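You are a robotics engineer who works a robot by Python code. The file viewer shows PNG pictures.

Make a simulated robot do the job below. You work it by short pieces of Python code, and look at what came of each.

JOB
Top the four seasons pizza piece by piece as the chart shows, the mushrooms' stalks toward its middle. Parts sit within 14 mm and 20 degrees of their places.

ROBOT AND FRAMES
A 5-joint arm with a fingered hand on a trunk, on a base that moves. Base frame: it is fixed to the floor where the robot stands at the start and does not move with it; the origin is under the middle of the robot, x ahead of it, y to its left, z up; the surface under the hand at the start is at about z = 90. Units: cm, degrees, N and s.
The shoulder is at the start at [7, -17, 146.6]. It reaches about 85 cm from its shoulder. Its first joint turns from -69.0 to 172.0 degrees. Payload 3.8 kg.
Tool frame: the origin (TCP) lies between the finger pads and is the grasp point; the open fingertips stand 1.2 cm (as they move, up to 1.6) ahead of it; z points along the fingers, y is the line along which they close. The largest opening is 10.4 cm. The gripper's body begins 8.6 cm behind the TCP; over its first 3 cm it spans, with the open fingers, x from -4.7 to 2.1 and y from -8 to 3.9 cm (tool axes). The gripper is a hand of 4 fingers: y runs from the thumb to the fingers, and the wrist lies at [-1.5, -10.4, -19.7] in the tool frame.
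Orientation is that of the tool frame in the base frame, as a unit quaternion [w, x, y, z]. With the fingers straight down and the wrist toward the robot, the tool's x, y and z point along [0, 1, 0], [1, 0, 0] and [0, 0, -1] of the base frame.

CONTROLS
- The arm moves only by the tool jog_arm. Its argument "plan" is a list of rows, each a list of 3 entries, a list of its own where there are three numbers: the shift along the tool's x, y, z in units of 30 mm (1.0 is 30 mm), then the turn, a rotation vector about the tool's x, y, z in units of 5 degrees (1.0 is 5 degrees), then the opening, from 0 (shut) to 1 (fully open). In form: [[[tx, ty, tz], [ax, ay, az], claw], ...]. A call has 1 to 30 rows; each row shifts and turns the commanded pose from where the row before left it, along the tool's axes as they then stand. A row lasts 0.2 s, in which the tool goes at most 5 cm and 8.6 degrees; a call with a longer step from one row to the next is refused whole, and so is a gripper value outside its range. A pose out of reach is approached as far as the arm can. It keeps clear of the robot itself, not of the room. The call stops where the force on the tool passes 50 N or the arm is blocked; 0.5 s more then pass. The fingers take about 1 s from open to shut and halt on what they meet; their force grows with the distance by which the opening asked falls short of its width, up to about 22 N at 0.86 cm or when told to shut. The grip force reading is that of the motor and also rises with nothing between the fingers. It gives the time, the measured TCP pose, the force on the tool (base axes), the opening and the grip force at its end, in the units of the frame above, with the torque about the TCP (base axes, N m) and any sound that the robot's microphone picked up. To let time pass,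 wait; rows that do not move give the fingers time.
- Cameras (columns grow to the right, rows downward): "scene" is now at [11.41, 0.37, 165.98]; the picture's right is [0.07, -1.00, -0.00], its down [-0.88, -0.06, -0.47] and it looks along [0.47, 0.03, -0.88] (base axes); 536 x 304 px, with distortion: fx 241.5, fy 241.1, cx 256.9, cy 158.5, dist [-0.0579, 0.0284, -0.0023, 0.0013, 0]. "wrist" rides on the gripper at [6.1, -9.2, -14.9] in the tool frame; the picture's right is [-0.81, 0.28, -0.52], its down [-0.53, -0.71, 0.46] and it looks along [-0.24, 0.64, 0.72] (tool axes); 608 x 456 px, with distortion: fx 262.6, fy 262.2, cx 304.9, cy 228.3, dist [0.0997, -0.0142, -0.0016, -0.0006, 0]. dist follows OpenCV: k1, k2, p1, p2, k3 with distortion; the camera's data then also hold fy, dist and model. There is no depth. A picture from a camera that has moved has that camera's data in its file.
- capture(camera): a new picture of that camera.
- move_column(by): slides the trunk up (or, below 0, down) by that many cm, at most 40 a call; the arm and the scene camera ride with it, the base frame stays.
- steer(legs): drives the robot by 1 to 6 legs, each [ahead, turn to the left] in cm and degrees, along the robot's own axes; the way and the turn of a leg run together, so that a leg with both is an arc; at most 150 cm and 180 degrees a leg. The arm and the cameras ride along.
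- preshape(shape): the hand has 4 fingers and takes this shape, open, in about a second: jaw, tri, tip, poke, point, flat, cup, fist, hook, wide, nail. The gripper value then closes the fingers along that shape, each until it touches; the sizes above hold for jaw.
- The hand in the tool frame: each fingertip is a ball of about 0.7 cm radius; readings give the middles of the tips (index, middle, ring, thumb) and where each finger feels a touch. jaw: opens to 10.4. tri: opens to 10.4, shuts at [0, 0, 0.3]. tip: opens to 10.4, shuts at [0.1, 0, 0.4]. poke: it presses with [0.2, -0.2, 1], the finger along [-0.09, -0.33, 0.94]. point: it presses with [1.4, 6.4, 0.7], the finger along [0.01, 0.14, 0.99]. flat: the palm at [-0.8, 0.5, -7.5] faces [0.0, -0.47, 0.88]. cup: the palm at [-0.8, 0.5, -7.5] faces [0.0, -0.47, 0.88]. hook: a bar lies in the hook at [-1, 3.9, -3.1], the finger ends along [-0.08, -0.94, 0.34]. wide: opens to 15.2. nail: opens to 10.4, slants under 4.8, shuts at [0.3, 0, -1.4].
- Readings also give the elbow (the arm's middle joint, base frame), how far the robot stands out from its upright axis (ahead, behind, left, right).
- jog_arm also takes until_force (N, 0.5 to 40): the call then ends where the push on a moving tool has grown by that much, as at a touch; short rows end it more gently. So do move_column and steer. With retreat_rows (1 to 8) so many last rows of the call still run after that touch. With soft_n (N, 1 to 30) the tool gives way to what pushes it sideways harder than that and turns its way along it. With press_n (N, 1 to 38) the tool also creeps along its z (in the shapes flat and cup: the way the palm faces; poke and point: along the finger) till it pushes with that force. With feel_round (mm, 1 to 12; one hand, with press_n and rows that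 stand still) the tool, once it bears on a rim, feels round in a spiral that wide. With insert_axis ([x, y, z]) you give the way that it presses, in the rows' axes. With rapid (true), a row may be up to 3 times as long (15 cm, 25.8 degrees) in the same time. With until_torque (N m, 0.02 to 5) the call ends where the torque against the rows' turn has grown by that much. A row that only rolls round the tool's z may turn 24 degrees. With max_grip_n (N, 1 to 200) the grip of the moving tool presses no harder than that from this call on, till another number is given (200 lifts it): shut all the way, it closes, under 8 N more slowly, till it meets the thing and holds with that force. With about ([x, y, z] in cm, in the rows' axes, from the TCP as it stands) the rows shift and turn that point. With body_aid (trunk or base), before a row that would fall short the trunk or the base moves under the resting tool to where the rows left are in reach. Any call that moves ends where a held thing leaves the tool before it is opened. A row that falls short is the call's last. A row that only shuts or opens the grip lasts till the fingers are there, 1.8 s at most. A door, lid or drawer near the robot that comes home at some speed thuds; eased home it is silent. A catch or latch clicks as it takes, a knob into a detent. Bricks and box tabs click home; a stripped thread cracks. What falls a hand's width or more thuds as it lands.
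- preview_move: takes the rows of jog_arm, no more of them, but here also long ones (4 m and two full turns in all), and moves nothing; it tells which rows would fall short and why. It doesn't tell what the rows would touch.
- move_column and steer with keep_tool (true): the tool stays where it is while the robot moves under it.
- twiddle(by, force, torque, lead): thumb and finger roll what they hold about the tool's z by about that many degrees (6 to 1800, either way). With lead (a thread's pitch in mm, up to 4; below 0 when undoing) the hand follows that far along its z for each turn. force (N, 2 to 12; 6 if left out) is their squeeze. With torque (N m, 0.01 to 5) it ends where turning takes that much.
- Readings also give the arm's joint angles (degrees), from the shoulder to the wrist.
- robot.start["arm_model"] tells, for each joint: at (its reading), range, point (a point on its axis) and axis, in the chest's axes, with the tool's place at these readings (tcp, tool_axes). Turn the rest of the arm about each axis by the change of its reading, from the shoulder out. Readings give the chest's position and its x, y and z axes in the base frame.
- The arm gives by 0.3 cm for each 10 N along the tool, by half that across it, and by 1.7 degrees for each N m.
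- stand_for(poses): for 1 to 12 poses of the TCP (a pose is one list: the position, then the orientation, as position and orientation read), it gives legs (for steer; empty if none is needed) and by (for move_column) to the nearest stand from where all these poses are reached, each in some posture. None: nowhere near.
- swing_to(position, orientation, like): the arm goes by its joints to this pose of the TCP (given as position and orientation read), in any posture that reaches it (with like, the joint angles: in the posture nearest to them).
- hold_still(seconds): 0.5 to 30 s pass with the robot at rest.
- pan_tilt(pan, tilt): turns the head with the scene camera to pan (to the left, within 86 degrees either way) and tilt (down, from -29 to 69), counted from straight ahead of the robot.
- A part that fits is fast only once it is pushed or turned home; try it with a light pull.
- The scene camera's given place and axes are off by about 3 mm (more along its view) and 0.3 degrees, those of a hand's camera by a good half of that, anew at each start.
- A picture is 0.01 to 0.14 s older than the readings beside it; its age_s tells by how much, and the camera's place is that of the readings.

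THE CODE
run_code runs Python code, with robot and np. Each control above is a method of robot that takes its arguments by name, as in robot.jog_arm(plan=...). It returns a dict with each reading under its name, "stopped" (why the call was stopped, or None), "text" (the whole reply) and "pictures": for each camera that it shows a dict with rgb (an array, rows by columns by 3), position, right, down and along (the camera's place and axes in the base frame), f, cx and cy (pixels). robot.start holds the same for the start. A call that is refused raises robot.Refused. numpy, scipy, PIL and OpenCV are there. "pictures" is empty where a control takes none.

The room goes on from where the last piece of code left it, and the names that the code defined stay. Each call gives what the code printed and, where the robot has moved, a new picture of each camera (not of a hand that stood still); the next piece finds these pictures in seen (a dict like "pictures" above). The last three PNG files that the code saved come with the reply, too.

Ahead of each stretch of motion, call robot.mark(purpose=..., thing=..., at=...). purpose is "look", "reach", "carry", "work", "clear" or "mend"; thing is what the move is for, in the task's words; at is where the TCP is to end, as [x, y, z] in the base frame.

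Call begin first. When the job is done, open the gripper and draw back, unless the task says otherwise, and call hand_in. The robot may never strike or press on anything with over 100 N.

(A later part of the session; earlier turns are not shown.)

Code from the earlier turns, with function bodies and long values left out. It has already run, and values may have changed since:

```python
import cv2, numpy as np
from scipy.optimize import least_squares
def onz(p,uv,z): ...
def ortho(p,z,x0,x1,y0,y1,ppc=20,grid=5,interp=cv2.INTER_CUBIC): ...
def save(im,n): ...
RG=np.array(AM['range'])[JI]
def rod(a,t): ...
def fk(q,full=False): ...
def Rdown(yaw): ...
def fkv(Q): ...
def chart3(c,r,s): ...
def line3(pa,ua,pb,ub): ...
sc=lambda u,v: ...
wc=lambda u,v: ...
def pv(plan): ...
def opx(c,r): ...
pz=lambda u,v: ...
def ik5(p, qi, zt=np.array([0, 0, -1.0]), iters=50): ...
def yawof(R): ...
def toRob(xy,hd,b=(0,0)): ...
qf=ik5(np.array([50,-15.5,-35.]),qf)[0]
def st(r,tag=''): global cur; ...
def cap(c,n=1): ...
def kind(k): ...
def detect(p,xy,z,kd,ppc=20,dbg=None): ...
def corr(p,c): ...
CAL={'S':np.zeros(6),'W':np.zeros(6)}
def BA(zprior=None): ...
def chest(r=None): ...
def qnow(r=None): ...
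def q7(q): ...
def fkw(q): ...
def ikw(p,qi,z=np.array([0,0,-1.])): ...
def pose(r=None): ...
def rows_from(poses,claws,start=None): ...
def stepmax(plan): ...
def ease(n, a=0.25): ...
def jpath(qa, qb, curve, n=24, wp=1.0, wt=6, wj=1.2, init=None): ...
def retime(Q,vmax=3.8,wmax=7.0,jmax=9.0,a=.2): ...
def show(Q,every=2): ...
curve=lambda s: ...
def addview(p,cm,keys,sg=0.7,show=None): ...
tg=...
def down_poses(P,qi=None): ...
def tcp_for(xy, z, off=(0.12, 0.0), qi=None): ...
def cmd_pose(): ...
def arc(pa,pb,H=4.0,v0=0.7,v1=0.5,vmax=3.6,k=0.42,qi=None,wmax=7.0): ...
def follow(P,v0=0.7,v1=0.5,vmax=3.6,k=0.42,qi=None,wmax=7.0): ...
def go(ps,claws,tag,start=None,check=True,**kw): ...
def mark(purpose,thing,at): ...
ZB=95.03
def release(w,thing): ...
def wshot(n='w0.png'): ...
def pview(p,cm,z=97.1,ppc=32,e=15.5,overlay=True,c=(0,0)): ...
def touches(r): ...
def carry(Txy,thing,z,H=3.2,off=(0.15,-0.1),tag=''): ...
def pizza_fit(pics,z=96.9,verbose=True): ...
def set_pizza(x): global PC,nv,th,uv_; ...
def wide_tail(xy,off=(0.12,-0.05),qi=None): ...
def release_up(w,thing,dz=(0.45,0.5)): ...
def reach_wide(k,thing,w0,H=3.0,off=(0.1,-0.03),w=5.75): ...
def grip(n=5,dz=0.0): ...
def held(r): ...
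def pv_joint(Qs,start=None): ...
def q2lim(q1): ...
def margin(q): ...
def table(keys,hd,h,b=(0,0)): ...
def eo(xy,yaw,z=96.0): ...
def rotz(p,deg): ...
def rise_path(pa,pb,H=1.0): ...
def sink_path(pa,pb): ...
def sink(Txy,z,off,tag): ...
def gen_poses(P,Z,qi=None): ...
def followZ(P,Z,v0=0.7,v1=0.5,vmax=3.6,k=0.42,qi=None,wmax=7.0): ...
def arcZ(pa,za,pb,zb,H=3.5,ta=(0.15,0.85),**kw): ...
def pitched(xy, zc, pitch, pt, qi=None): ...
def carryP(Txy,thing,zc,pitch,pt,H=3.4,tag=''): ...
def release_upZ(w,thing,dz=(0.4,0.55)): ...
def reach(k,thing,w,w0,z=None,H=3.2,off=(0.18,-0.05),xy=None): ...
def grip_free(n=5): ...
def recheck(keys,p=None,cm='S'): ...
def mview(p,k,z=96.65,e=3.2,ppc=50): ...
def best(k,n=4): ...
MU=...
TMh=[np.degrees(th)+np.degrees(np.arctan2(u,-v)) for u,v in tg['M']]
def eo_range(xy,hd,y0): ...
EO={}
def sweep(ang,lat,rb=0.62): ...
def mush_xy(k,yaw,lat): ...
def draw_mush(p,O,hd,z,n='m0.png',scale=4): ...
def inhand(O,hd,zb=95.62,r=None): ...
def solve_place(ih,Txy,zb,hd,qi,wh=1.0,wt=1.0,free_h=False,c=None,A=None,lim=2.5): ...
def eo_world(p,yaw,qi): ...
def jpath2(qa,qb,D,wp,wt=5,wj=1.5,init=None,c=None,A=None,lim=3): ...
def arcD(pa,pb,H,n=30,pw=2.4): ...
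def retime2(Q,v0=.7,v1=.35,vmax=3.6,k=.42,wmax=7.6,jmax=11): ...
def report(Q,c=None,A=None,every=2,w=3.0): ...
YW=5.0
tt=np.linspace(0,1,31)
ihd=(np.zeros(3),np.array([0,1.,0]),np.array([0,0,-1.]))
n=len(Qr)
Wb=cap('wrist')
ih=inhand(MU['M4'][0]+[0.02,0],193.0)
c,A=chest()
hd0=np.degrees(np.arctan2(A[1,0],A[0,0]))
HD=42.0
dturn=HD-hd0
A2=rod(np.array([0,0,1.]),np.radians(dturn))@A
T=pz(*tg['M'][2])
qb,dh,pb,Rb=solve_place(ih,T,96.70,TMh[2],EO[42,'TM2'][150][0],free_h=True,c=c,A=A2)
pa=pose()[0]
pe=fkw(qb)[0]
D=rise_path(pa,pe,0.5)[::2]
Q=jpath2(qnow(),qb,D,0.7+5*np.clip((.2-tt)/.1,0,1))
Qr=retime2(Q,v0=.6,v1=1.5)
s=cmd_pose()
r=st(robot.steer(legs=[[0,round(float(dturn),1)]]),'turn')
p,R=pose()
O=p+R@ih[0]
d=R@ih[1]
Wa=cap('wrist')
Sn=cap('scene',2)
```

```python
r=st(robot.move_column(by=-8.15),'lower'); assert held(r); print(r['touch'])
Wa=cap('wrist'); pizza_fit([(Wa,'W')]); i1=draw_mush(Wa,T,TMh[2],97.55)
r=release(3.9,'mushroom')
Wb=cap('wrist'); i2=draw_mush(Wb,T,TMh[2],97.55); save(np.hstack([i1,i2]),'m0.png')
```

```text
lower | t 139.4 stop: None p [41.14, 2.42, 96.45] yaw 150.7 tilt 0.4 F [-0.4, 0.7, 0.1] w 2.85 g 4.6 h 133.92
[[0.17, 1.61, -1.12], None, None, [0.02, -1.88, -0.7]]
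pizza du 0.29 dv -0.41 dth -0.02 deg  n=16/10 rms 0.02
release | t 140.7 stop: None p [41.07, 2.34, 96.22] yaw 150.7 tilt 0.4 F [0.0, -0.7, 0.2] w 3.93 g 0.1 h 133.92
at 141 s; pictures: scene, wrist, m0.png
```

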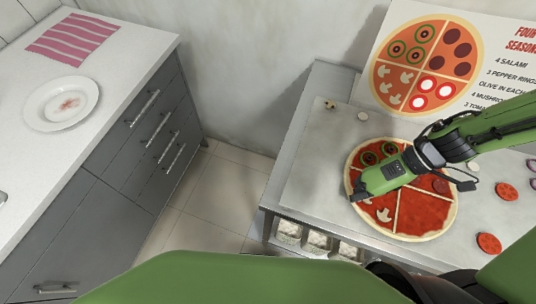

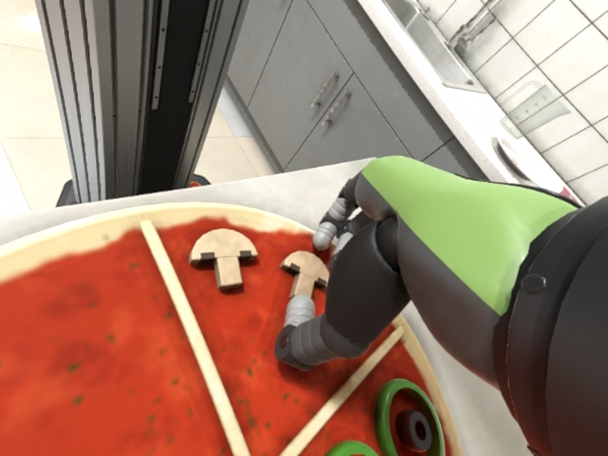

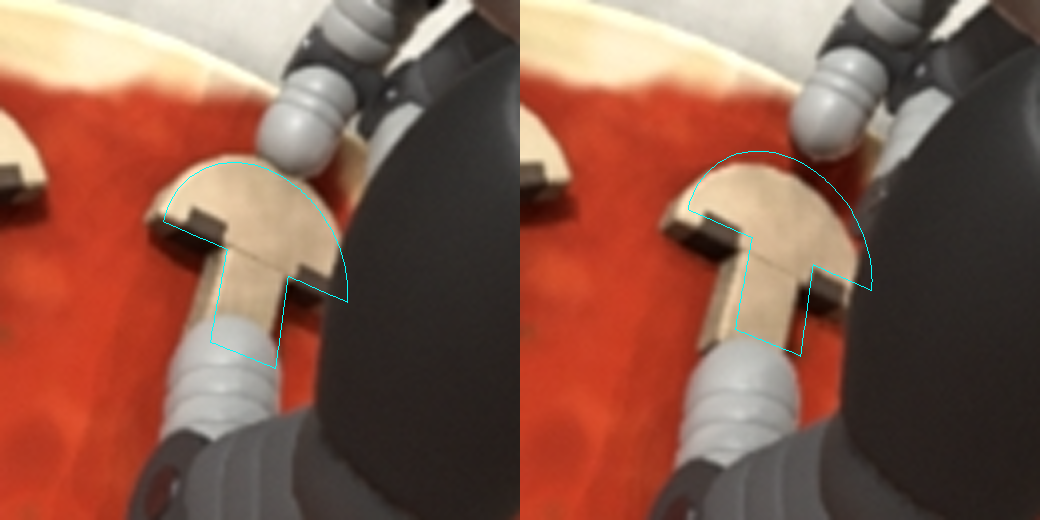

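```python
def jpath3(qa,qb,D,wp,wy,wt=5,wj=1.5,init=None,c=None,A=None,lim=2.0):
    n=len(D)-1; s=np.linspace(0,1,n+1); u=s*s*(3-2*s); Q0=qa+(qb-qa)*u[:,None] if init is None else init
    if c is None: c,A=chest()
    wp=np.broadcast_to(wp,(n+1,))[:,None]; wt=np.broadcast_to(wt,(n+1,))[:,None]
    Y=np.where(s[:,None]<.5,(A@fk(qa)[1])[:,1],(A@fk(qb)[1])[:,1])
    def f(x):
        Q=np.vstack([qa,x.reshape(-1,5),qb]);t,R,_=fkv(Q);t=c+t@A.T;R=A@R
        L=np.maximum(0,RG[:,0]+lim-Q)+np.maximum(0,Q-RG[:,1]+lim); L2=np.maximum(0,q2lim(Q[:,0])+2-Q[:,1])
        return np.r_[(wp*(t-D)).ravel(),(wy[:,None]*(R[:,:,1]-Y)).ravel(),(wt*R[:,:2,2]).ravel(),0.12*wj*np.diff(Q,axis=0).ravel()*n/24,wj*np.diff(Q,2,axis=0).ravel()*(n/24)**2,4*L[1:-1].ravel(),4*L2[1:-1]]
    x=least_squares(f,Q0[1:-1].ravel(),max_nfev=80).x
    return np.vstack([qa,x.reshape(-1,5),qb])
endw=lambda a,b: np.clip((a-tt)/.06,0,1)+np.clip((tt-b)/.06,0,1)
def fwd_pick(k,lat,z):
    q=ikw(np.r_[MU[k][0],z],qf)[0]
    for i in range(3):
        yw=yawof(fkw(q)[1]); xy,o=mush_xy(k,yw,lat); pb=np.r_[xy,z]-Rdown(yw)@np.array([.18,-.05,0]); q,e,sv=ikw(pb,q)
    print(k,'yaw %.1f'%yw,np.round(o,1).tolist(),q.round(),e); return q,pb
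qb,pb=fwd_pick('M3',-0.3,ZB+0.08)
s=cmd_pose(); D=arcD(s[0],pb,7.0)
Q=jpath3(qnow(),qb,D,0.8+8*endw(.16,.84),60*endw(.12,.88)); Qr=retime2(Q,v0=.7,v1=.35,wmax=8.3); print(len(Qr)); report(Qr)
if len(Qr)<=30: print(pv_joint(Qr,s))
```

```text
M3 yaw -47.3 [[2.4, 8.6], [-2.3, 16.5]] [ 24.  39.  75. -94.  74.] 1.3500262831795108e-06
30
0 [-61 135 112  33  37] [41.1  2.4 97.1] tilt 2 yaw 150 low 97.6 elb [ 49 -11 143]
2 [-58 133 109  41  45] [41.6  2.4 99.5] tilt 9 yaw 144 low 99.8 elb [ 49 -12 144]
4 [-54 125 107  40  56] [ 44.3   2.7 100.4] tilt 10 yaw 128 low 100.7 elb [ 48 -17 143]
6 [-51 118 107  30  63] [47.8  3.2 99.8] tilt 7 yaw 112 low 100.1 elb [ 47 -21 142]
8 [-48 110 108  19  69] [51.6  3.2 99. ] tilt 6 yaw 97 low 99.3 elb [ 46 -25 140]
10 [-45 103 109   5  73] [55.5  2.6 98.6] tilt 9 yaw 81 low 98.8 elb [ 44 -28 137]
12 [-41  96 111  -8  76] [59.2  1.4 98.7] tilt 13 yaw 66 low 98.6 elb [ 42 -30 135]
14 [-37  89 112 -22  79] [62.6 -0.3 99.2] tilt 18 yaw 50 low 98.9 elb [ 41 -32 131]
16 [-31  81 113 -35  81] [65.4 -2.4 99.9] tilt 21 yaw 34 low 99.4 elb [ 39 -33 128]
18 [-24  73 113 -48  83] [ 67.8  -4.5 100.6] tilt 24 yaw 17 low 99.9 elb [ 37 -33 124]
20 [-16  65 111 -60  84] [ 69.7  -6.3 100.9] tilt 25 yaw -1 low 100.2 elb [ 36 -32 119]
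22 [ -7  57 107 -72  85] [ 71.4  -7.6 100.6] tilt 23 yaw -19 low 100.1 elb [ 36 -29 115]
24 [  5  49  99 -83  84] [72.8 -8.1 99.6] tilt 18 yaw -35 low 99.4 elb [ 37 -24 112]
26 [ 17  42  86 -92  80] [73.8 -8.2 97.4] tilt 8 yaw -45 low 97.7 elb [ 39 -18 111]
28 [ 23  40  77 -93  76] [73.9 -8.2 95.5] tilt 2 yaw -47 low 96.1 elb [ 41 -16 111]
29 [ 24  39  75 -94  74] [73.9 -8.2 95.1] tilt 0 yaw -47 low 95.7 elb [ 41 -15 111]
every row is in reach
at 141 s; pictures: scene, wrist
```

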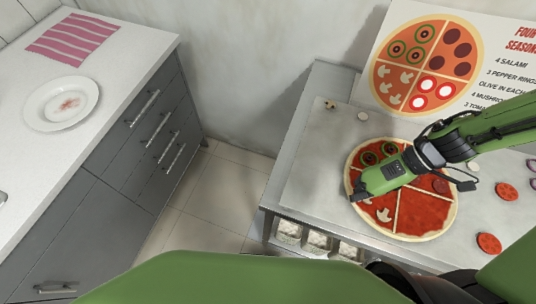

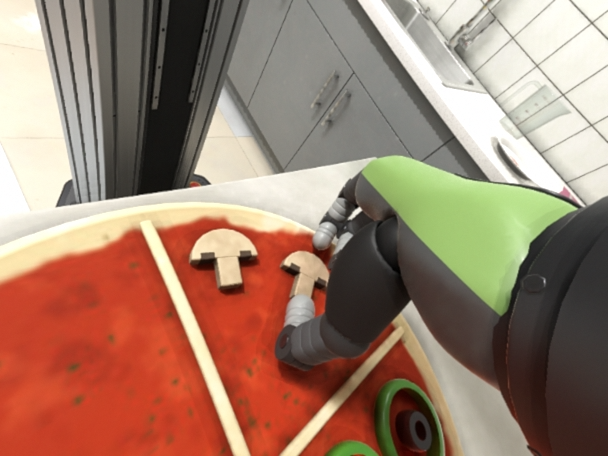

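```python
def jpath4(qa,qb,D,wp,wy,floor,wt=5,wj=1.5,c=None,A=None,lim=2.0):
    n=len(D)-1; s=np.linspace(0,1,n+1); u=s*s*(3-2*s); Q0=qa+(qb-qa)*u[:,None]
    if c is None: c,A=chest()
    wp=np.broadcast_to(wp,(n+1,))[:,None]; wt=np.broadcast_to(wt,(n+1,))[:,None]; zf=np.minimum(D[:,2]-.3,floor)
    Y=np.where(s[:,None]<.5,(A@fk(qa)[1])[:,1],(A@fk(qb)[1])[:,1])
    def f(x):
        Q=np.vstack([qa,x.reshape(-1,5),qb]);t,R,_=fkv(Q);t=c+t@A.T;R=A@R
        L=np.maximum(0,RG[:,0]+lim-Q)+np.maximum(0,Q-RG[:,1]+lim); L2=np.maximum(0,q2lim(Q[:,0])+2-Q[:,1])
        return np.r_[(wp*(t-D)).ravel(),12*np.maximum(0,zf-t[:,2]),(wy[:,None]*(R[:,:,1]-Y)).ravel(),(wt*R[:,:2,2]).ravel(),0.12*wj*np.diff(Q,axis=0).ravel()*n/24,wj*np.diff(Q,2,axis=0).ravel()*(n/24)**2,4*L[1:-1].ravel(),4*L2[1:-1]]
    x=least_squares(f,Q0[1:-1].ravel(),max_nfev=80).x
    return np.vstack([qa,x.reshape(-1,5),qb])
D=arcD(s[0],pb,6.5)
Q=jpath4(qnow(),qb,D,0.8+8*endw(.16,.84),60*endw(.12,.88),101.3); Qr=retime2(Q,v0=.7,v1=.35,wmax=8.3); print(len(Qr)); report(Qr)
```

```text
30
0 [-61 135 112  33  37] [41.1  2.3 97.1] tilt 3 yaw 150 low 97.6 elb [ 49 -11 143]
2 [-59 134 109  42  45] [41.7  2.3 99.4] tilt 10 yaw 145 low 99.8 elb [ 49 -12 144]
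4 [-54 127 105  45  57] [ 44.8   2.3 101.1] tilt 12 yaw 129 low 101.4 elb [ 48 -16 143]
6 [-50 119 103  38  65] [ 48.8   2.9 101.3] tilt 10 yaw 114 low 101.6 elb [ 47 -21 142]
8 [-46 112 103  27  71] [ 53.2   3.4 101.3] tilt 8 yaw 98 low 101.5 elb [ 46 -24 141]
10 [-42 105 104  15  75] [ 57.5   3.2 101.3] tilt 11 yaw 83 low 101.3 elb [ 44 -27 138]
12 [-38  98 106   2  79] [ 61.5   2.3 101.3] tilt 15 yaw 68 low 101.1 elb [ 43 -30 136]
14 [-34  90 107 -12  81] [ 64.8   0.6 101.3] tilt 19 yaw 52 low 100.9 elb [ 41 -32 132]
16 [-30  83 108 -26  83] [ 67.5  -1.7 101.3] tilt 23 yaw 36 low 100.7 elb [ 39 -33 129]
18 [-24  74 109 -40  85] [ 69.5  -4.  101.2] tilt 25 yaw 18 low 100.4 elb [ 38 -33 124]
20 [-17  66 108 -53  86] [ 70.9  -6.2 100.8] tilt 26 yaw 0 low 100.0 elb [ 36 -32 120]
22 [ -8  58 105 -66  87] [ 72.   -7.6 100.2] tilt 24 yaw -17 low 99.6 elb [ 36 -29 116]
24 [  3  50  99 -79  86] [72.9 -8.1 99.2] tilt 20 yaw -33 low 99.0 elb [ 37 -25 112]
26 [ 16  43  88 -90  82] [73.7 -8.2 97.3] tilt 10 yaw -45 low 97.6 elb [ 39 -19 111]
28 [ 23  40  77 -93  76] [73.9 -8.2 95.5] tilt 2 yaw -47 low 96.1 elb [ 41 -16 111]
29 [ 24  39  75 -94  74] [73.9 -8.2 95.1] tilt 0 yaw -47 low 95.7 elb [ 41 -15 111]
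at 141 s; pictures: none, as the robot has not moved
```

```python
mark('reach','mushroom',pb); n=len(Qr)
r=go([fkw(q) for q in Qr],np.interp(np.arange(n),[4,8],[3.9,4.5])/10.4,'reach M3',s); print(pb,r['joint angles'])
Wa=cap('wrist'); save(draw_mush(Wa,*MU['M3'],96.6),'m0.png')
Sn=cap('scene',2);pizza_fit([(Sn,'S')]);save(pview(Sn,'S',97.4,ppc=30),'p0.png')
```

```text
reach M3 (30 rows) | t 147.2 stop: None p [74.02, -8.2, 95.05] yaw -47.3 tilt 0.3 F [-0.5, -0.1, 0.7] w 4.47 g 0.1 h 133.7
[73.87 -8.23 95.11] [24.1, 39.5, 0.0, 75.2, 0.0, -93.9, 74.1]
pizza du 0.02 dv -0.09 dth -0.08 deg  n=27/33 rms 0.03
at 147 s; pictures: scene, wrist, m0.png, p0.png
```

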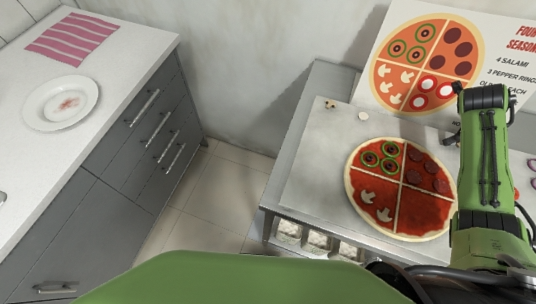

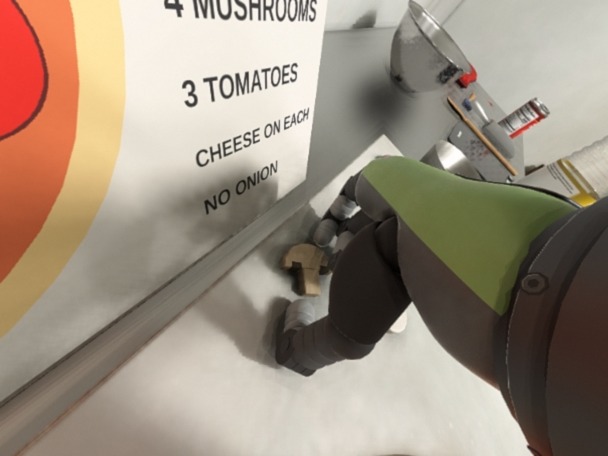

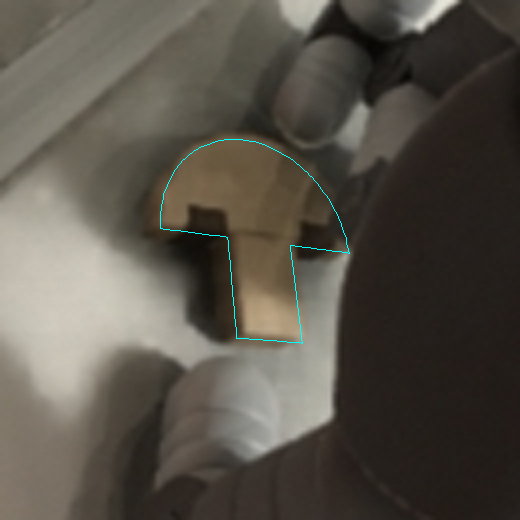

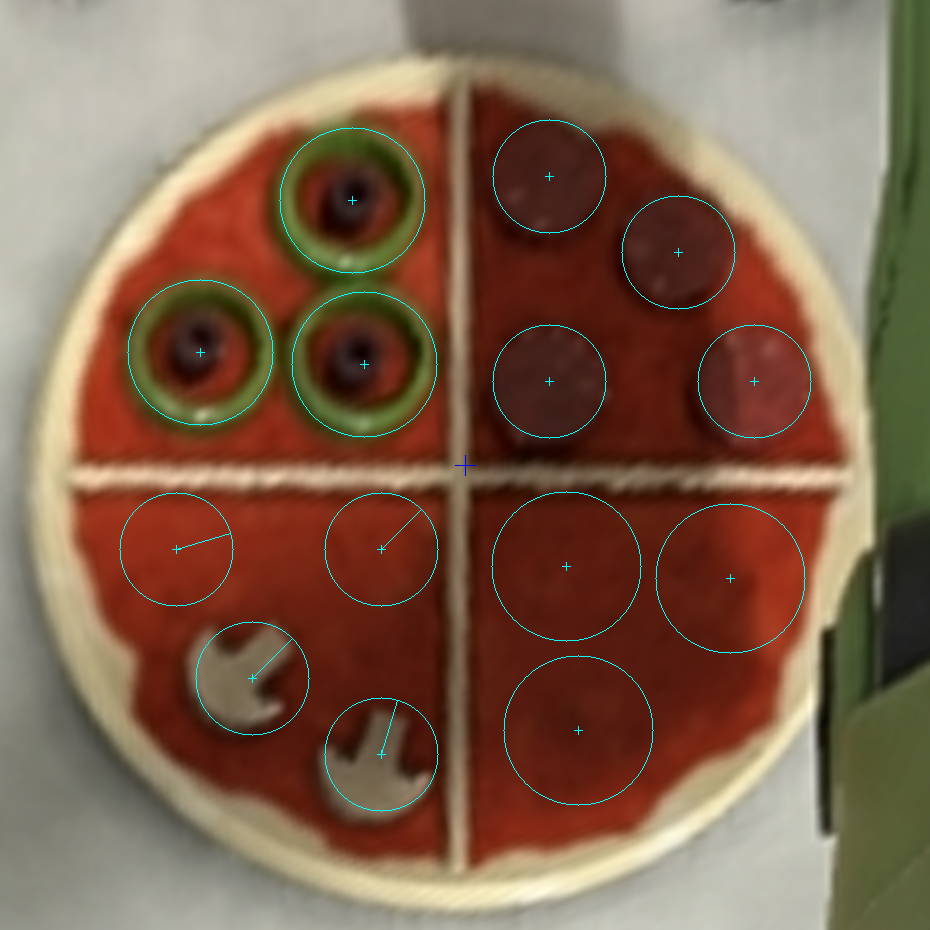

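```python
p,R=pose(); pc=corr(Wa,CAL['W'])
px=lambda c,r:(245+c/4-.5,210+r/4-.5)
for nm,uv in dict(stalkL=px(238,336),stalkR=px(301,340),jL=px(228,232),jR=px(292,238)).items(): print(nm,R.T@(onz(pc,uv,96.6)[0]-p))
print(cur['fingertips'])
for lat in(-.6,-.4,-.3,-.2,-.1,0,.1,.2): print(lat,np.round(sweep(-47.3-157.4,lat),1).tolist())
print(inhand(*MU['M3']))
```

```text
stalkL [ 0.21 -1.84 -1.56]
stalkR [-0.84 -1.35 -1.55]
jL [ 0.91 -0.34 -1.56]
jR [-0.19  0.21 -1.55]
[[0.12, 3.01, -1.44], [-0.79, -0.29, -4.65], [-2.48, -0.76, -5.61], [0.13, -2.96, -1.52]]
-0.6 [[2.3, 13.2], [-2.2, 23.5]]
-0.4 [[2.4, 12.0], [-2.3, 26.5]]
-0.3 [[2.4, 8.5], [-2.3, 16.5]]
-0.2 [[2.4, 5.1], [-2.3, 7.1]]
-0.1 [[2.4, 1.7], [-2.3, -2.2]]
0 [[2.4, -1.7], [-2.3, -11.5]]
0.1 [[2.4, -5.1], [-2.3, -21.1]]
0.2 [[2.4, -2.6], [-2.2, -31.4]]
(array([ 0.34, -0.18, -0.57]), array([-0.42, -0.91,  0.  ]), array([-0.01,  0.  , -1.  ]))
at 147 s; pictures: none, as the robot has not moved
```

```python
s=cmd_pose(); pn=s[0]+s[1]@np.array([-0.22,0.08,0]); ps,Q=down_poses([pn])
plan=rows_from(ps,[4.5/10.4],s)+[[[0,0,0],[0,0,0],0]]
r=st(robot.jog_arm(plan=plan,max_grip_n=5),'shut'); print(r.get('touch'),r['fingertips'])
Wb=cap('wrist'); save(draw_mush(Wb,*MU['M3'],96.6),'m0.png')
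```

```text
shut | t 148.6 stop: None p [73.62, -8.58, 95.04] yaw -48.5 tilt 0.2 F [-0.2, 1.0, 0.1] w 3.07 g 5.1 h 133.7
[[0.24, 1.71, -1.39], None, None, [0.51, -1.93, -1.2]] [[0.19, 2.08, -1.4], [-0.89, -0.3, -5.03], [-2.55, -0.79, -5.96], [0.23, -2.35, -1.43]]
at 149 s; pictures: scene, wrist, m0.png
```

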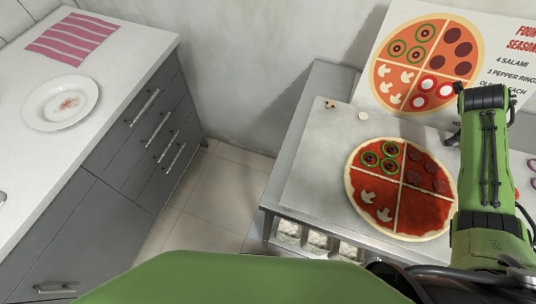

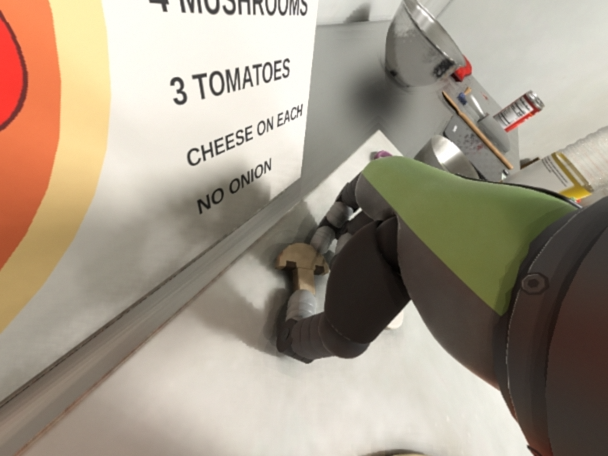

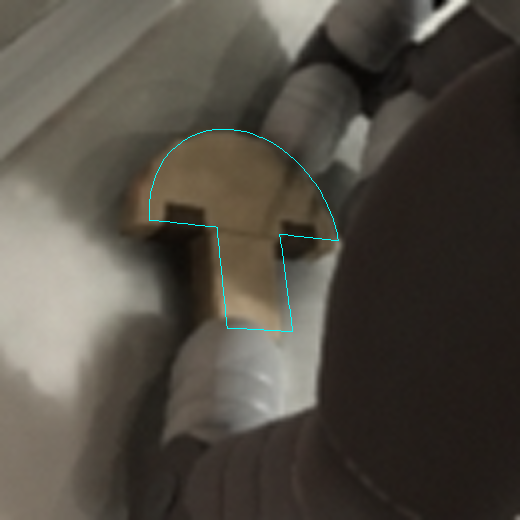

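```python
assert held(r)
ih=inhand(MU['M3'][0]+[-0.03,0.08],158.0); print(ih)
T=pz(-2.75,-2.85)
qb,dh,pb,Rb=solve_place(ih,T,96.95,TMh[0],EO[42,'TM0'][134][0],free_h=True)
qb,_,pb,Rb=solve_place(ih,T,96.95,TMh[0],qb,wh=0.6)
s=cmd_pose(); D=arcD(s[0],pb,6.0)
Q=jpath4(qnow(),qb,D,0.8+8*endw(.16,.84),40*endw(.08,.92),101.3); Qr=retime2(Q,v0=.7,v1=.35,wmax=8.3); print(len(Qr)); report(Qr,w=2.3)
if len(Qr)<=30: print(pv_joint(Qr,s))
```

```text
(array([ 0.92, -0.29, -0.58]), array([-0.45, -0.89,  0.  ]), array([-0., -0., -1.]))
   q [-59.4 124.3 104.8  31.9  44.1] dh 0.7 pos err 0.00 heading err 0.0 tilt 0.0 yaw 132.4
   q [-58.9 124.1 103.5  35.5  44.4] dh 0.0 pos err 0.00 heading err 0.6 tilt 2.0 yaw 133.0
28
0 [ 20  41  81 -92  76] [73.8 -8.5 95.7] tilt 4 yaw -45 low 96.2 elb [ 40 -17 111]
2 [  9  46  93 -82  77] [73.7 -8.4 97.5] tilt 14 yaw -33 low 97.6 elb [ 38 -22 111]
4 [ -2  53 100 -69  78] [73.1 -8.3 98.7] tilt 21 yaw -19 low 98.5 elb [ 36 -27 113]
6 [-12  61 103 -55  79] [72.6 -7.7 99.6] tilt 25 yaw -2 low 99.1 elb [ 36 -31 117]
8 [-20  70 104 -41  79] [ 71.9  -6.5 100.2] tilt 26 yaw 15 low 99.6 elb [ 37 -33 122]
10 [-26  79 102 -26  79] [ 70.9  -4.7 100.7] tilt 25 yaw 32 low 100.2 elb [ 38 -33 126]
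12 [-32  87 100 -10  78] [ 69.1  -2.8 101.1] tilt 22 yaw 49 low 100.8 elb [ 40 -32 131]
14 [-36  94  97   5  77] [ 66.4  -1.2 101.3] tilt 18 yaw 64 low 101.2 elb [ 42 -31 134]
16 [-40 101  95  20  75] [ 62.7  -0.3 101.3] tilt 13 yaw 78 low 101.4 elb [ 44 -29 137]
18 [-45 107  93  34  72] [ 58.3   0.  101.3] tilt 10 yaw 92 low 101.5 elb [ 45 -26 139]
20 [-49 113  93  45  67] [ 53.5  -0.  101.2] tilt 11 yaw 106 low 101.5 elb [ 46 -23 140]
22 [-53 118  96  49  59] [ 49.4   0.1 100.5] tilt 12 yaw 119 low 100.8 elb [ 47 -20 141]
24 [-57 122 101  43  50] [47.4  0.6 98.5] tilt 8 yaw 129 low 98.9 elb [ 48 -18 141]
26 [-58 124 103  37  45] [47.2  0.7 96.8] tilt 3 yaw 132 low 97.3 elb [ 48 -17 141]
27 [-59 124 104  35  44] [47.2  0.6 96.4] tilt 2 yaw 133 low 96.9 elb [ 49 -17 141]
every row is in reach
at 149 s; pictures: scene, wrist
```

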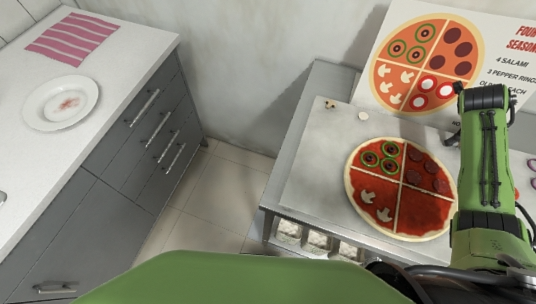

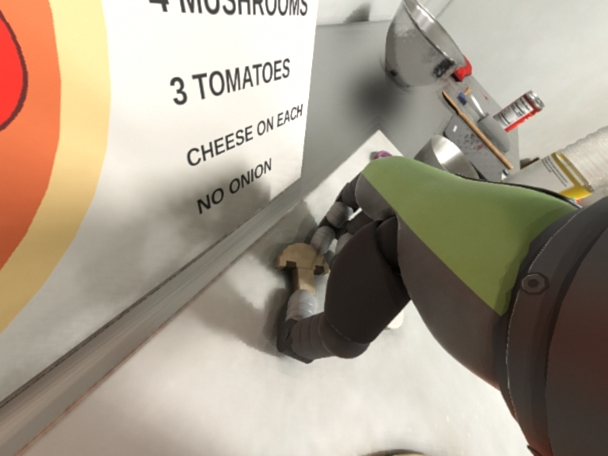

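```python
mark('carry','mushroom',pb)
r=go([fkw(q) for q in Qr],0,'carry M3',s); print(pb); assert held(r)
Wa=cap('wrist'); pizza_fit([(Wa,'W')]); save(draw_mush(Wa,T,TMh[0],97.85),'m0.png')
```

```text
carry M3 (28 rows) | t 154.8 stop: None p [47.29, 0.49, 96.33] yaw 132.9 tilt 2.0 F [-0.6, -0.2, -0.8] w 2.89 g 4.7 h 133.69
    touch: [[0.3, 1.72, -1.29], -, -, [0.45, -1.82, -1.11]]
[47.2   0.63 96.36]
pizza du 0.28 dv -0.28 dth -0.38 deg  n=21/6 rms 0.02
at 155 s; pictures: scene, wrist, m0.png
```

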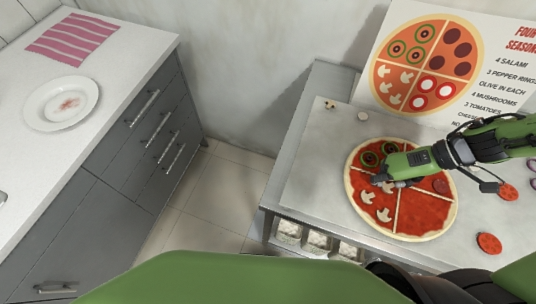

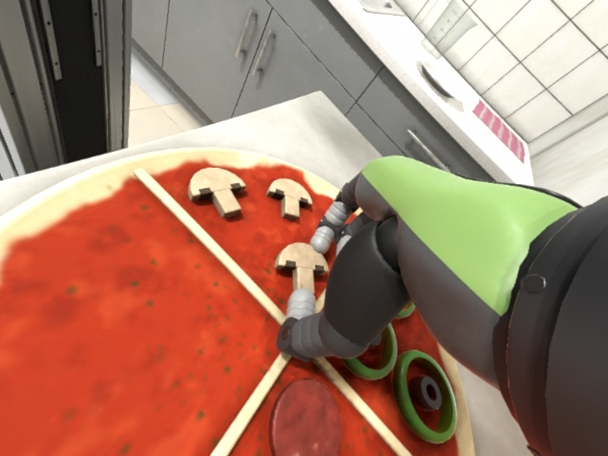

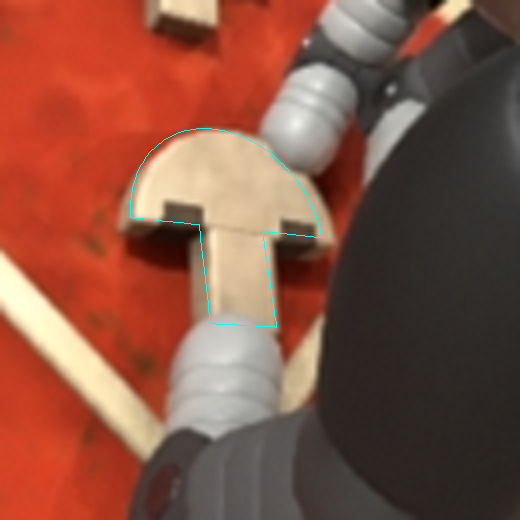

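```python
r=release(3.8,'mushroom')
Wb=cap('wrist'); pizza_fit([(Wb,'W')]); save(draw_mush(Wb,T,TMh[0],97.5),'m0.png')
qb,pb=fwd_pick('M1',0.45,ZB+0.08)
s=cmd_pose(); D=arcD(s[0],pb,6.0)
Q=jpath4(qnow(),qb,D,0.8+8*endw(.16,.84),60*endw(.12,.88),101.3); Qr=retime2(Q,v0=.7,v1=.35,wmax=8.0); print(len(Qr)); report(Qr)
print(pv_joint(Qr,s))
```

```text
release | t 156.3 stop: None p [47.28, 0.49, 96.34] yaw 132.8 tilt 2.0 F [1.3, 0.7, -0.2] w 3.69 g 0.0 h 133.69
pizza du 0.27 dv -0.30 dth -0.37 deg  n=21/6 rms 0.01
M1 yaw 36.3 [[2.4, -11.1], [-2.3, -13.5]] [ 26.   3.  91. -80.   5.] 9.298472331080531e-06
24
0 [-58 123 103  38  45] [47.2  0.7 96.9] tilt 3 yaw 132 low 97.3 elb [ 48 -18 141]
2 [-53 116 102  42  47] [47.4  1.3 99.2] tilt 10 yaw 127 low 99.2 elb [ 47 -22 140]
4 [-46 102 106  35  47] [ 48.1   3.4 100.4] tilt 20 yaw 116 low 100.0 elb [ 44 -28 137]
6 [-40  89 111  25  47] [ 49.    5.9 101. ] tilt 29 yaw 106 low 100.0 elb [ 40 -32 131]
8 [-34  75 115  14  45] [ 50.1   8.2 101.3] tilt 37 yaw 93 low 99.7 elb [ 36 -34 125]
10 [-29  60 119   1  42] [ 51.5  10.4 101.5] tilt 42 yaw 77 low 99.4 elb [ 32 -34 117]
12 [-22  44 121 -13  38] [ 53.2  12.8 101.8] tilt 45 yaw 57 low 99.4 elb [ 27 -30 110]
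14 [-12  27 122 -30  33] [ 55.1  16.3 101.5] tilt 42 yaw 37 low 99.4 elb [ 24 -22 104]
16 [  2  13 118 -51  24] [ 56.6  21.4 100.7] tilt 33 yaw 27 low 99.4 elb [ 24 -11 101]
18 [ 15   6 109 -69  15] [57.5 25.5 99.5] tilt 19 yaw 29 low 99.2 elb [ 27  -3 102]
20 [ 24   4  97 -79   8] [58.1 27.1 97.3] tilt 5 yaw 34 low 97.7 elb [ 30   1 104]
22 [ 26   3  92 -80   5] [58.2 27.3 95.5] tilt 1 yaw 36 low 96.1 elb [ 31   2 104]
23 [ 26   3  91 -80   5] [58.2 27.3 95.1] tilt 0 yaw 36 low 95.7 elb [ 31   2 105]
every row is in reach
at 156 s; pictures: scene, wrist, m0.png
```

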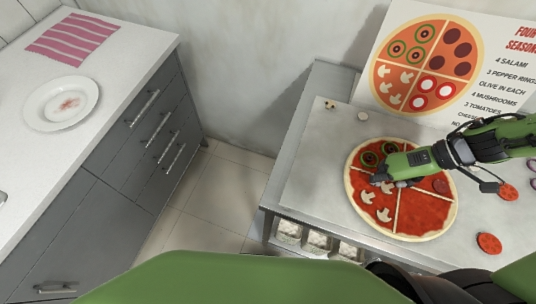

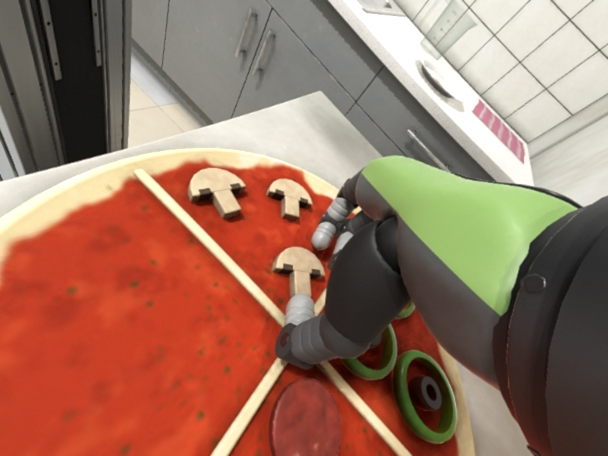

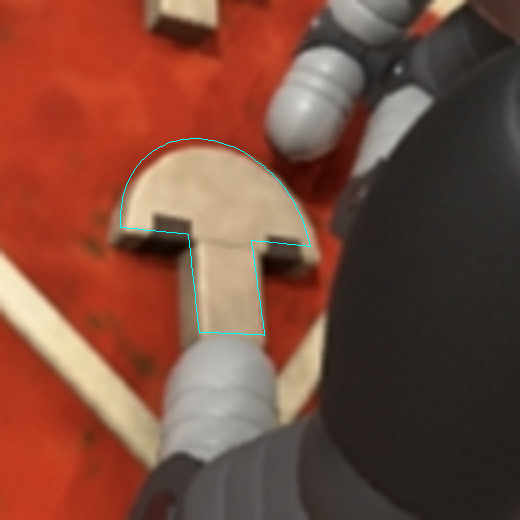

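```python
def clearance(Q,c=None,A=None):
    if c is None: c,A=chest()
    t,R,pts=fkv(Q); t=c+t@A.T; R=A@R; pts=c+pts@A.T; out=[]
    nb=np.array([np.cos(np.radians(24.9)),np.sin(np.radians(24.9)),0])
    for i in range(len(Q)):
        sph=[(pts[2,i]+(pts[3,i]-pts[2,i])*a,5.5) for a in np.linspace(0,1,8)]+[(pts[4,i],4.5)]+[(t[i]+R[i]@np.array(k),r_) for k,r_ in(([6.1,-9.2,-14.9],3),([-1.3,-3,-9],4.5),([0,5,-6],2),([0,-5.5,-5],1.8))]
        db=min(np.hypot(max(0,29-p@nb),max(0,p[2]-98))-r_ for p,r_ in sph)
        dc=min(((70+(p[2]-95.2)*0.57)-p@nb)*0.868-r_ for p,r_ in sph)
        out.append((db,dc))
    out=np.array(out); print('clear over toppings %.1f (row %d), chart %.1f (row %d)'%(out[:,0].min(),out[:,0].argmin(),out[:,1].min(),out[:,1].argmin())); return out
clearance(Qr)
D=arcD(s[0],pb,9.0); D[:,:2]+=np.sin(np.pi*tt)[:,None]**2*np.array([4,-3])
Q=jpath4(qnow(),qb,D,0.8+8*endw(.14,.86),60*endw(.10,.90),104,wt=8); Qr=retime2(Q,v0=.7,v1=.35,wmax=8.0); print(len(Qr)); report(Qr); print(clearance(Qr).T.round(1))
print(pv_joint(Qr,s))
```

```text
clear over toppings 0.2 (row 19), chart 1.6 (row 23)
27
0 [-58 124 102  38  46] [47.2  0.7 96.9] tilt 3 yaw 132 low 97.4 elb [ 48 -17 141]
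2 [-56 122 100  46  51] [47.5  0.8 99.2] tilt 9 yaw 129 low 99.5 elb [ 48 -18 141]
4 [-49 117 100  46  57] [ 49.3   2.1 102. ] tilt 12 yaw 121 low 102.0 elb [ 47 -22 141]
6 [-41 107 104  35  60] [ 51.7   4.6 103.5] tilt 16 yaw 109 low 103.3 elb [ 45 -26 139]
8 [-36  96 109  22  60] [ 53.6   6.7 104. ] tilt 24 yaw 98 low 103.4 elb [ 42 -30 135]
10 [-30  83 113   9  58] [ 55.1   8.2 104. ] tilt 32 yaw 85 low 102.7 elb [ 39 -33 129]
12 [-25  69 117  -5  54] [ 56.5   9.7 104.1] tilt 38 yaw 70 low 102.3 elb [ 36 -33 121]
14 [-18  53 120 -20  49] [ 57.9  11.4 104.3] tilt 41 yaw 52 low 102.1 elb [ 32 -30 113]
16 [ -8  35 122 -38  42] [ 59.1  14.4 104.1] tilt 40 yaw 32 low 102.1 elb [ 29 -23 106]
18 [  6  18 118 -58  30] [ 59.4  19.9 103.1] tilt 31 yaw 22 low 101.9 elb [ 28 -11 102]
20 [ 16   8 110 -72  20] [ 58.9  24.5 101.3] tilt 19 yaw 26 low 101.0 elb [ 29  -3 102]
22 [ 24   5 100 -79  10] [58.4 26.9 98.6] tilt 7 yaw 32 low 98.9 elb [ 30   1 104]
24 [ 25   4  94 -80   6] [58.2 27.2 96.2] tilt 2 yaw 35 low 96.7 elb [ 31   2 104]
25 [ 26   3  92 -80   6] [58.2 27.3 95.5] tilt 1 yaw 36 low 96.1 elb [ 31   2 104]
26 [ 26   3  91 -80   5] [58.2 27.3 95.1] tilt 0 yaw 36 low 95.7 elb [ 31   2 105]
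clear over toppings 0.2 (row 21), chart 1.6 (row 26)
[[ 1.8  2.6  3.7  4.9  6.   6.8  7.   7.   6.6  6.1  5.7  5.2  4.9  4.7  4.6  4.6  4.6  3.5  2.2  1.   0.5  0.2  0.5  0.7  0.9  0.7  0.3]
 [21.8 21.9 22.1 22.1 22.  21.8 21.6 21.4 21.2 20.9 20.7 20.  19.3 18.5 17.6 16.5 15.1 13.1 11.1  9.2  7.4  5.7  4.2  3.1  2.4  1.9  1.6]]
every row is in reach
at 156 s; pictures: scene, wrist
```

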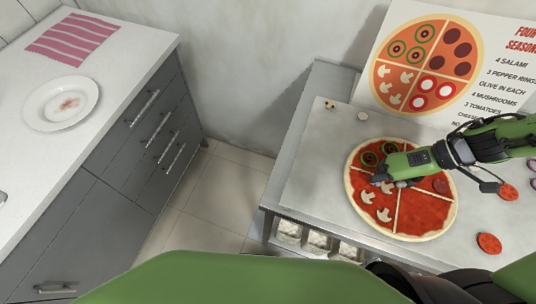

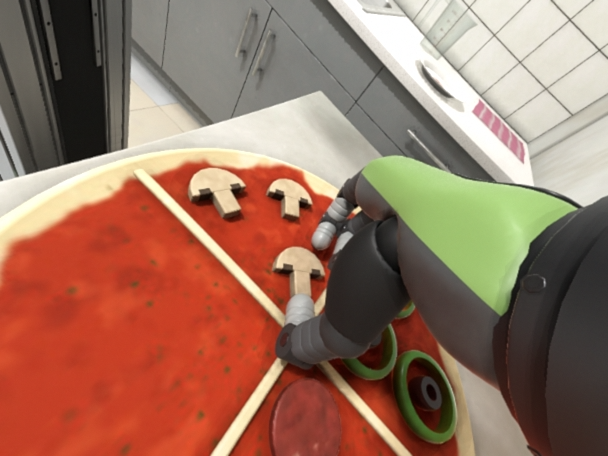

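```python
mark('clear','mushroom',pose()[0]+[0,0,5.3])
r=st(robot.move_column(by=5.3),'column')
qb,pb=fwd_pick('M1',0.45,ZB+0.1)
s=cmd_pose(); D=arcD(s[0],pb,6.0); D[:,:2]+=np.sin(np.pi*tt)[:,None]**2*np.array([4,-3])
Q=jpath4(qnow(),qb,D,0.8+8*endw(-1,.86),60*endw(-1,.90),104,wt=8); Qr=retime2(Q,v0=1.0,v1=.35,wmax=8.0); print(len(Qr)); report(Qr,every=3); cl=clearance(Qr)
assert cl[:-4,0].min()>1.5
mark('reach','mushroom',pb); n=len(Qr)
r=go([fkw(q) for q in Qr],np.interp(np.arange(n),[2,6],[3.8,4.5])/10.4,'reach M1',s); print(pb,r['joint angles'])
Wa=cap('wrist'); save(draw_mush(Wa,*MU['M1'],96.6),'m0.png'); print(inhand(*MU['M1']),cur['fingertips'])
```

```text
column | t 157.5 stop: None p [47.14, 0.56, 101.7] yaw 132.8 tilt 2.0 F [-0.1, -0.4, 0.3] w 3.69 g 0.1 h 139.15
M1 yaw 37.1 [[2.4, -13.6], [-2.3, -11.1]] [ 23.   3.  85. -71.   4.] 8.463791873513151e-06
26
0 [-56 120 107  30  46] [ 47.6   1.4 102. ] tilt 3 yaw 127 low 102.5 elb [ 48 -19 146]
3 [-48 106 117   9  52] [ 48.5   4.3 103.4] tilt 12 yaw 106 low 103.6 elb [ 45 -26 143]
6 [-42  90 125 -12  55] [ 50.2   5.2 104. ] tilt 18 yaw 84 low 103.8 elb [ 41 -32 137]
9 [-35  72 129 -31  55] [ 52.1   4.7 104. ] tilt 22 yaw 61 low 103.5 elb [ 36 -35 129]
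12 [-23  50 131 -51  51] [ 54.5   5.6 104.3] tilt 24 yaw 36 low 103.6 elb [ 30 -31 118]
15 [  0  23 121 -71  36] [ 57.7  13.  103.7] tilt 18 yaw 18 low 103.4 elb [ 28 -16 108]
18 [ 16  10 105 -78  20] [ 58.8  21.7 102. ] tilt 9 yaw 24 low 102.2 elb [ 30  -4 108]
21 [ 23   4  91 -75   9] [58.5 26.6 98.6] tilt 3 yaw 33 low 99.1 elb [ 30   1 109]
24 [ 23   3  85 -71   5] [58.2 27.3 95.5] tilt 0 yaw 37 low 96.1 elb [ 30   1 109]
25 [ 23   3  85 -71   4] [58.2 27.3 95.1] tilt 0 yaw 37 low 95.7 elb [ 30   1 109]
clear over toppings 0.3 (row 25), chart 1.7 (row 25)
reach M1 (26 rows) | t 163.2 stop: None p [58.25, 27.39, 95.19] yaw 37.0 tilt 0.2 F [0.0, -0.3, -0.4] w 4.45 g 0.0 h 139.2
[58.21 27.27 95.13] [23.3, 3.0, 0.0, 84.1, 0.0, -70.5, 4.5]
(array([-0.34, -0.2 , -0.43]), array([ 0.52, -0.85, -0.  ]), array([-0., -0., -1.])) [[0.06, 2.81, -1.32], [-0.82, -0.4, -4.66], [-2.49, -0.67, -5.55], [0.03, -2.94, -1.53]]
at 163 s; pictures: scene, wrist, m0.png
```

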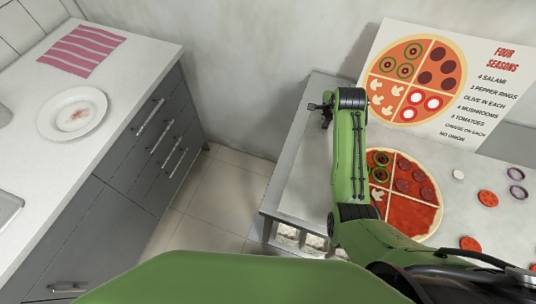

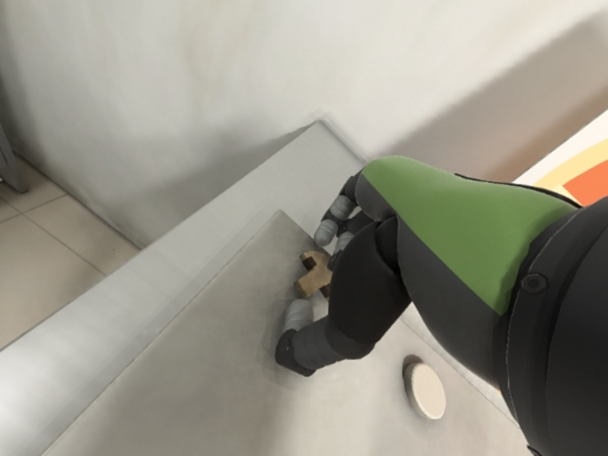

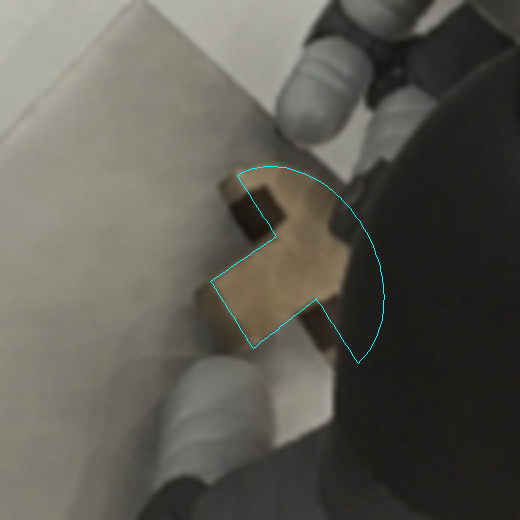

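```python
r=grip_free(); assert held(r)
Wb=cap('wrist'); save(draw_mush(Wb,*MU['M1'],96.6),'m0.png')
ih=inhand(*MU['M1'])
T=pz(-9.6,-2.9)
qb,dh,pb,Rb=solve_place(ih,T,96.95,TMh[1],EO[42,'TM1'][160][0],free_h=True,lim=2.0)
```

```text
shut | t 164.7 stop: None p [58.28, 27.39, 95.2] yaw 37.0 tilt 0.2 F [0.2, -0.7, 0.1] w 2.46 g 0.0 h 139.2
    touch None tips [0.35, 1.7, -1.46] [0.22, -2.22, -1.52]
Traceback (most recent call last):
  File "code72", line 2, in <module>
    r=grip_free(); assert held(r)
                          ~~~~^^^
AssertionError
at 165 s; pictures: scene, wrist
```

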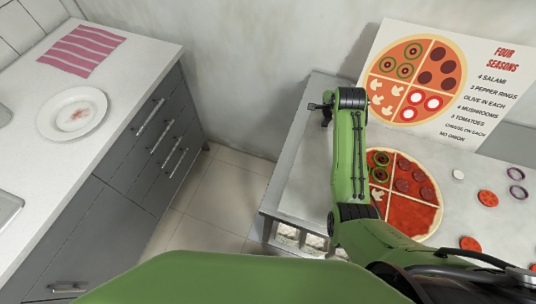

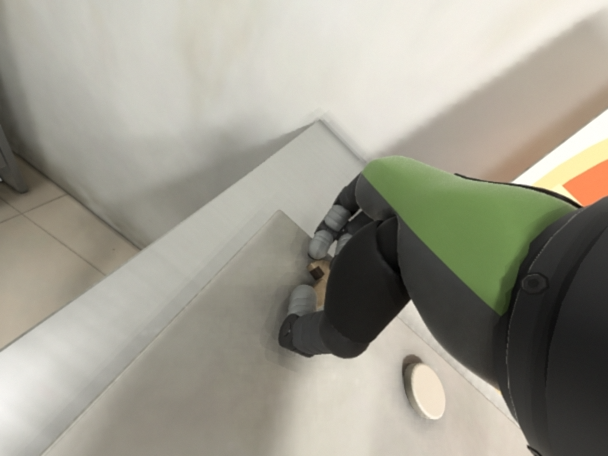

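```python
print(r['text'])
Wb=cap('wrist'); Sn=cap('scene',3)
i1=draw_mush(Wb,*MU['M1'],96.6)
i2=cv2.resize(ortho(corr(Sn,CAL['S']),96.6,52,66,19,33,37,2),(520,520))
save(np.hstack([i1,i2]),'m0.png')
save(ortho(corr(Wb,CAL['W']),96.6,54,63,22,31,70,1),'o1.png')
```

```text
t: 164.7
position: [58.28, 27.39, 95.2]
orientation: [0.001, 0.446, 0.895, -0.001]
contact_force: [0.2, -0.7, 0.1]
mean force: [-0.22, -0.15, 0.3]
moment: [-0.01, -0.01, -0.02]
grip_width: 2.46
grasp_force: 0.0
shape: nail
fingertips: [[0.35, 1.7, -1.46], [-0.88, -0.39, -5.18], [-2.48, -0.75, -6.04], [0.22, -2.22, -1.52]]
joint angles: [23.3, 3.0, 0.0, 84.0, 0.0, -70.5, 4.5]
elbow: [29.68, 1.85, 109.33]
joints allow a turn about the tool's z of: [0.0, 0.0]
trunk travel left (down, up): [-84.4, 9.6]
robot x, y, heading: [0.04, -0.1, 41.7]
stands out: [67.7, 27.2, 30.9, 30.9]
chest position: [0.18, -0.05, 139.2]
chest axes: [[0.7452, 0.6668, 0.0], [-0.6668, 0.7452, 0.0001], [0.0001, -0.0001, 1.0]]
head pan, tilt: [3.8, 62.1]
at 165 s; pictures: m0.png, o1.png
```

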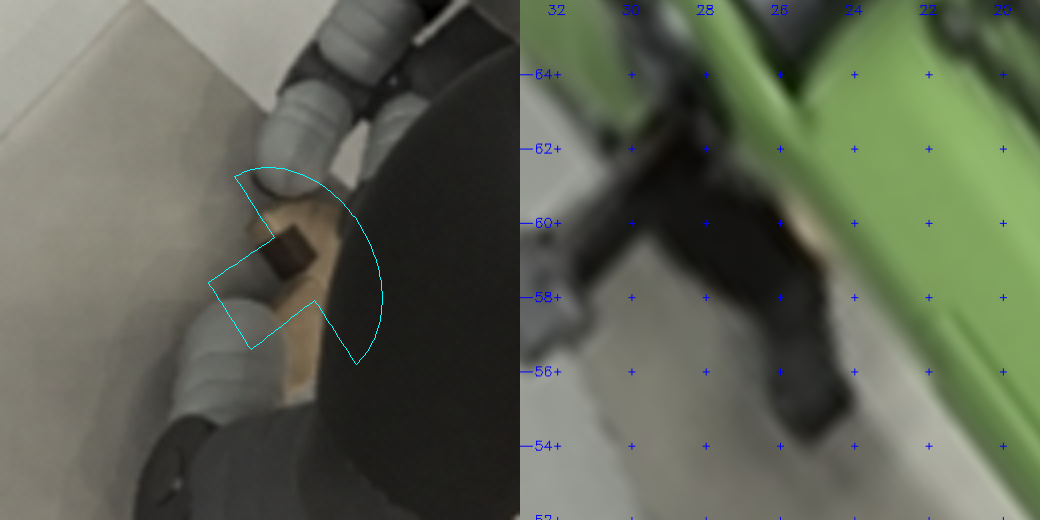

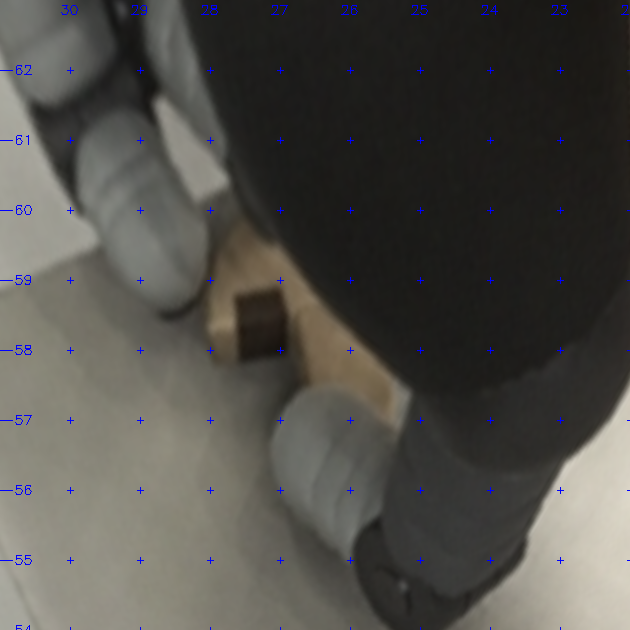

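```python
MU['M1']=(np.array([58.62,26.15]),191.0)
save(draw_mush(Wb,*MU['M1'],96.6),'m0.png')
def pick_tilted(k,yaw,lat,zc,qi):
    # pinch centre (tool point) over the grip line, closing axis level with heading yaw
    xy,o=mush_xy(k,yaw,lat); c,A=chest(); Y=np.array([np.cos(np.radians(yaw)),np.sin(np.radians(yaw)),0]); pt=np.array([.2,-.15,-1.4])
    def f(q):
        t,R=fk(q);R=A@R; return np.r_[c+A@t+R@pt-np.r_[xy,zc],30*(R[:,1]-Y)]
    s_=least_squares(f,qi); return s_.x,np.abs(s_.fun).max(),o
for yw in (30,24,20,16):
    q,e,o=pick_tilted('M1',yw,0.15,96.5,qnow()); p,R=fkw(q)
    print(yw,q.round(),'e %.3f'%e,'z',R[:,2],'x',R[:,0],np.round(o,1).tolist())
    ih=(R.T@(np.r_[MU['M1'][0],95.62]-p),R.T@np.array([np.cos(np.radians(191)),np.sin(np.radians(191)),0]),R.T@np.array([0,0,1.]))
    solve_place(ih,pz(-9.6,-2.9),96.95,TMh[1],EO[42,'TM1'][156][0],free_h=True,lim=2.0)
```

```text
30 [ 22.   4.  85. -71.  13.] e 0.001 z [-0.03  0.05 -1.  ] x [-0.5   0.86  0.06] [[2.4, -1.5], [-2.3, -18.5]]
   q [-49.9 140.8 111.3  41.   48.2] dh -13.1 pos err 0.00 heading err -0.0 tilt 0.0 yaw 149.1
24 [ 21.   5.  86. -70.  20.] e 0.001 z [-0.06  0.12 -0.99] x [-0.4   0.9   0.14] [[2.4, -1.7], [-2.2, -12.0]]
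   q [-48.7 140.6 110.8  42.8  56.2] dh -14.2 pos err 0.00 heading err -0.0 tilt 0.0 yaw 143.1
20 [ 21.   5.  86. -69.  25.] e 0.001 z [-0.06  0.18 -0.98] x [-0.34  0.92  0.19] [[2.4, -1.8], [-2.2, -11.0]]
   q [-47.7 140.3 110.3  44.5  61.7] dh -15.0 pos err 0.00 heading err -0.0 tilt 0.0 yaw 139.1
16 [ 20.   5.  87. -68.  31.] e 0.001 z [-0.07  0.24 -0.97] x [-0.27  0.93  0.25] [[2.4, -2.0], [-2.2, -3.9]]
   q [-46.5 139.9 109.6  46.7  67.3] dh -16.1 pos err 0.00 heading err -0.0 tilt 0.0 yaw 135.1
at 165 s; pictures: m0.png
```

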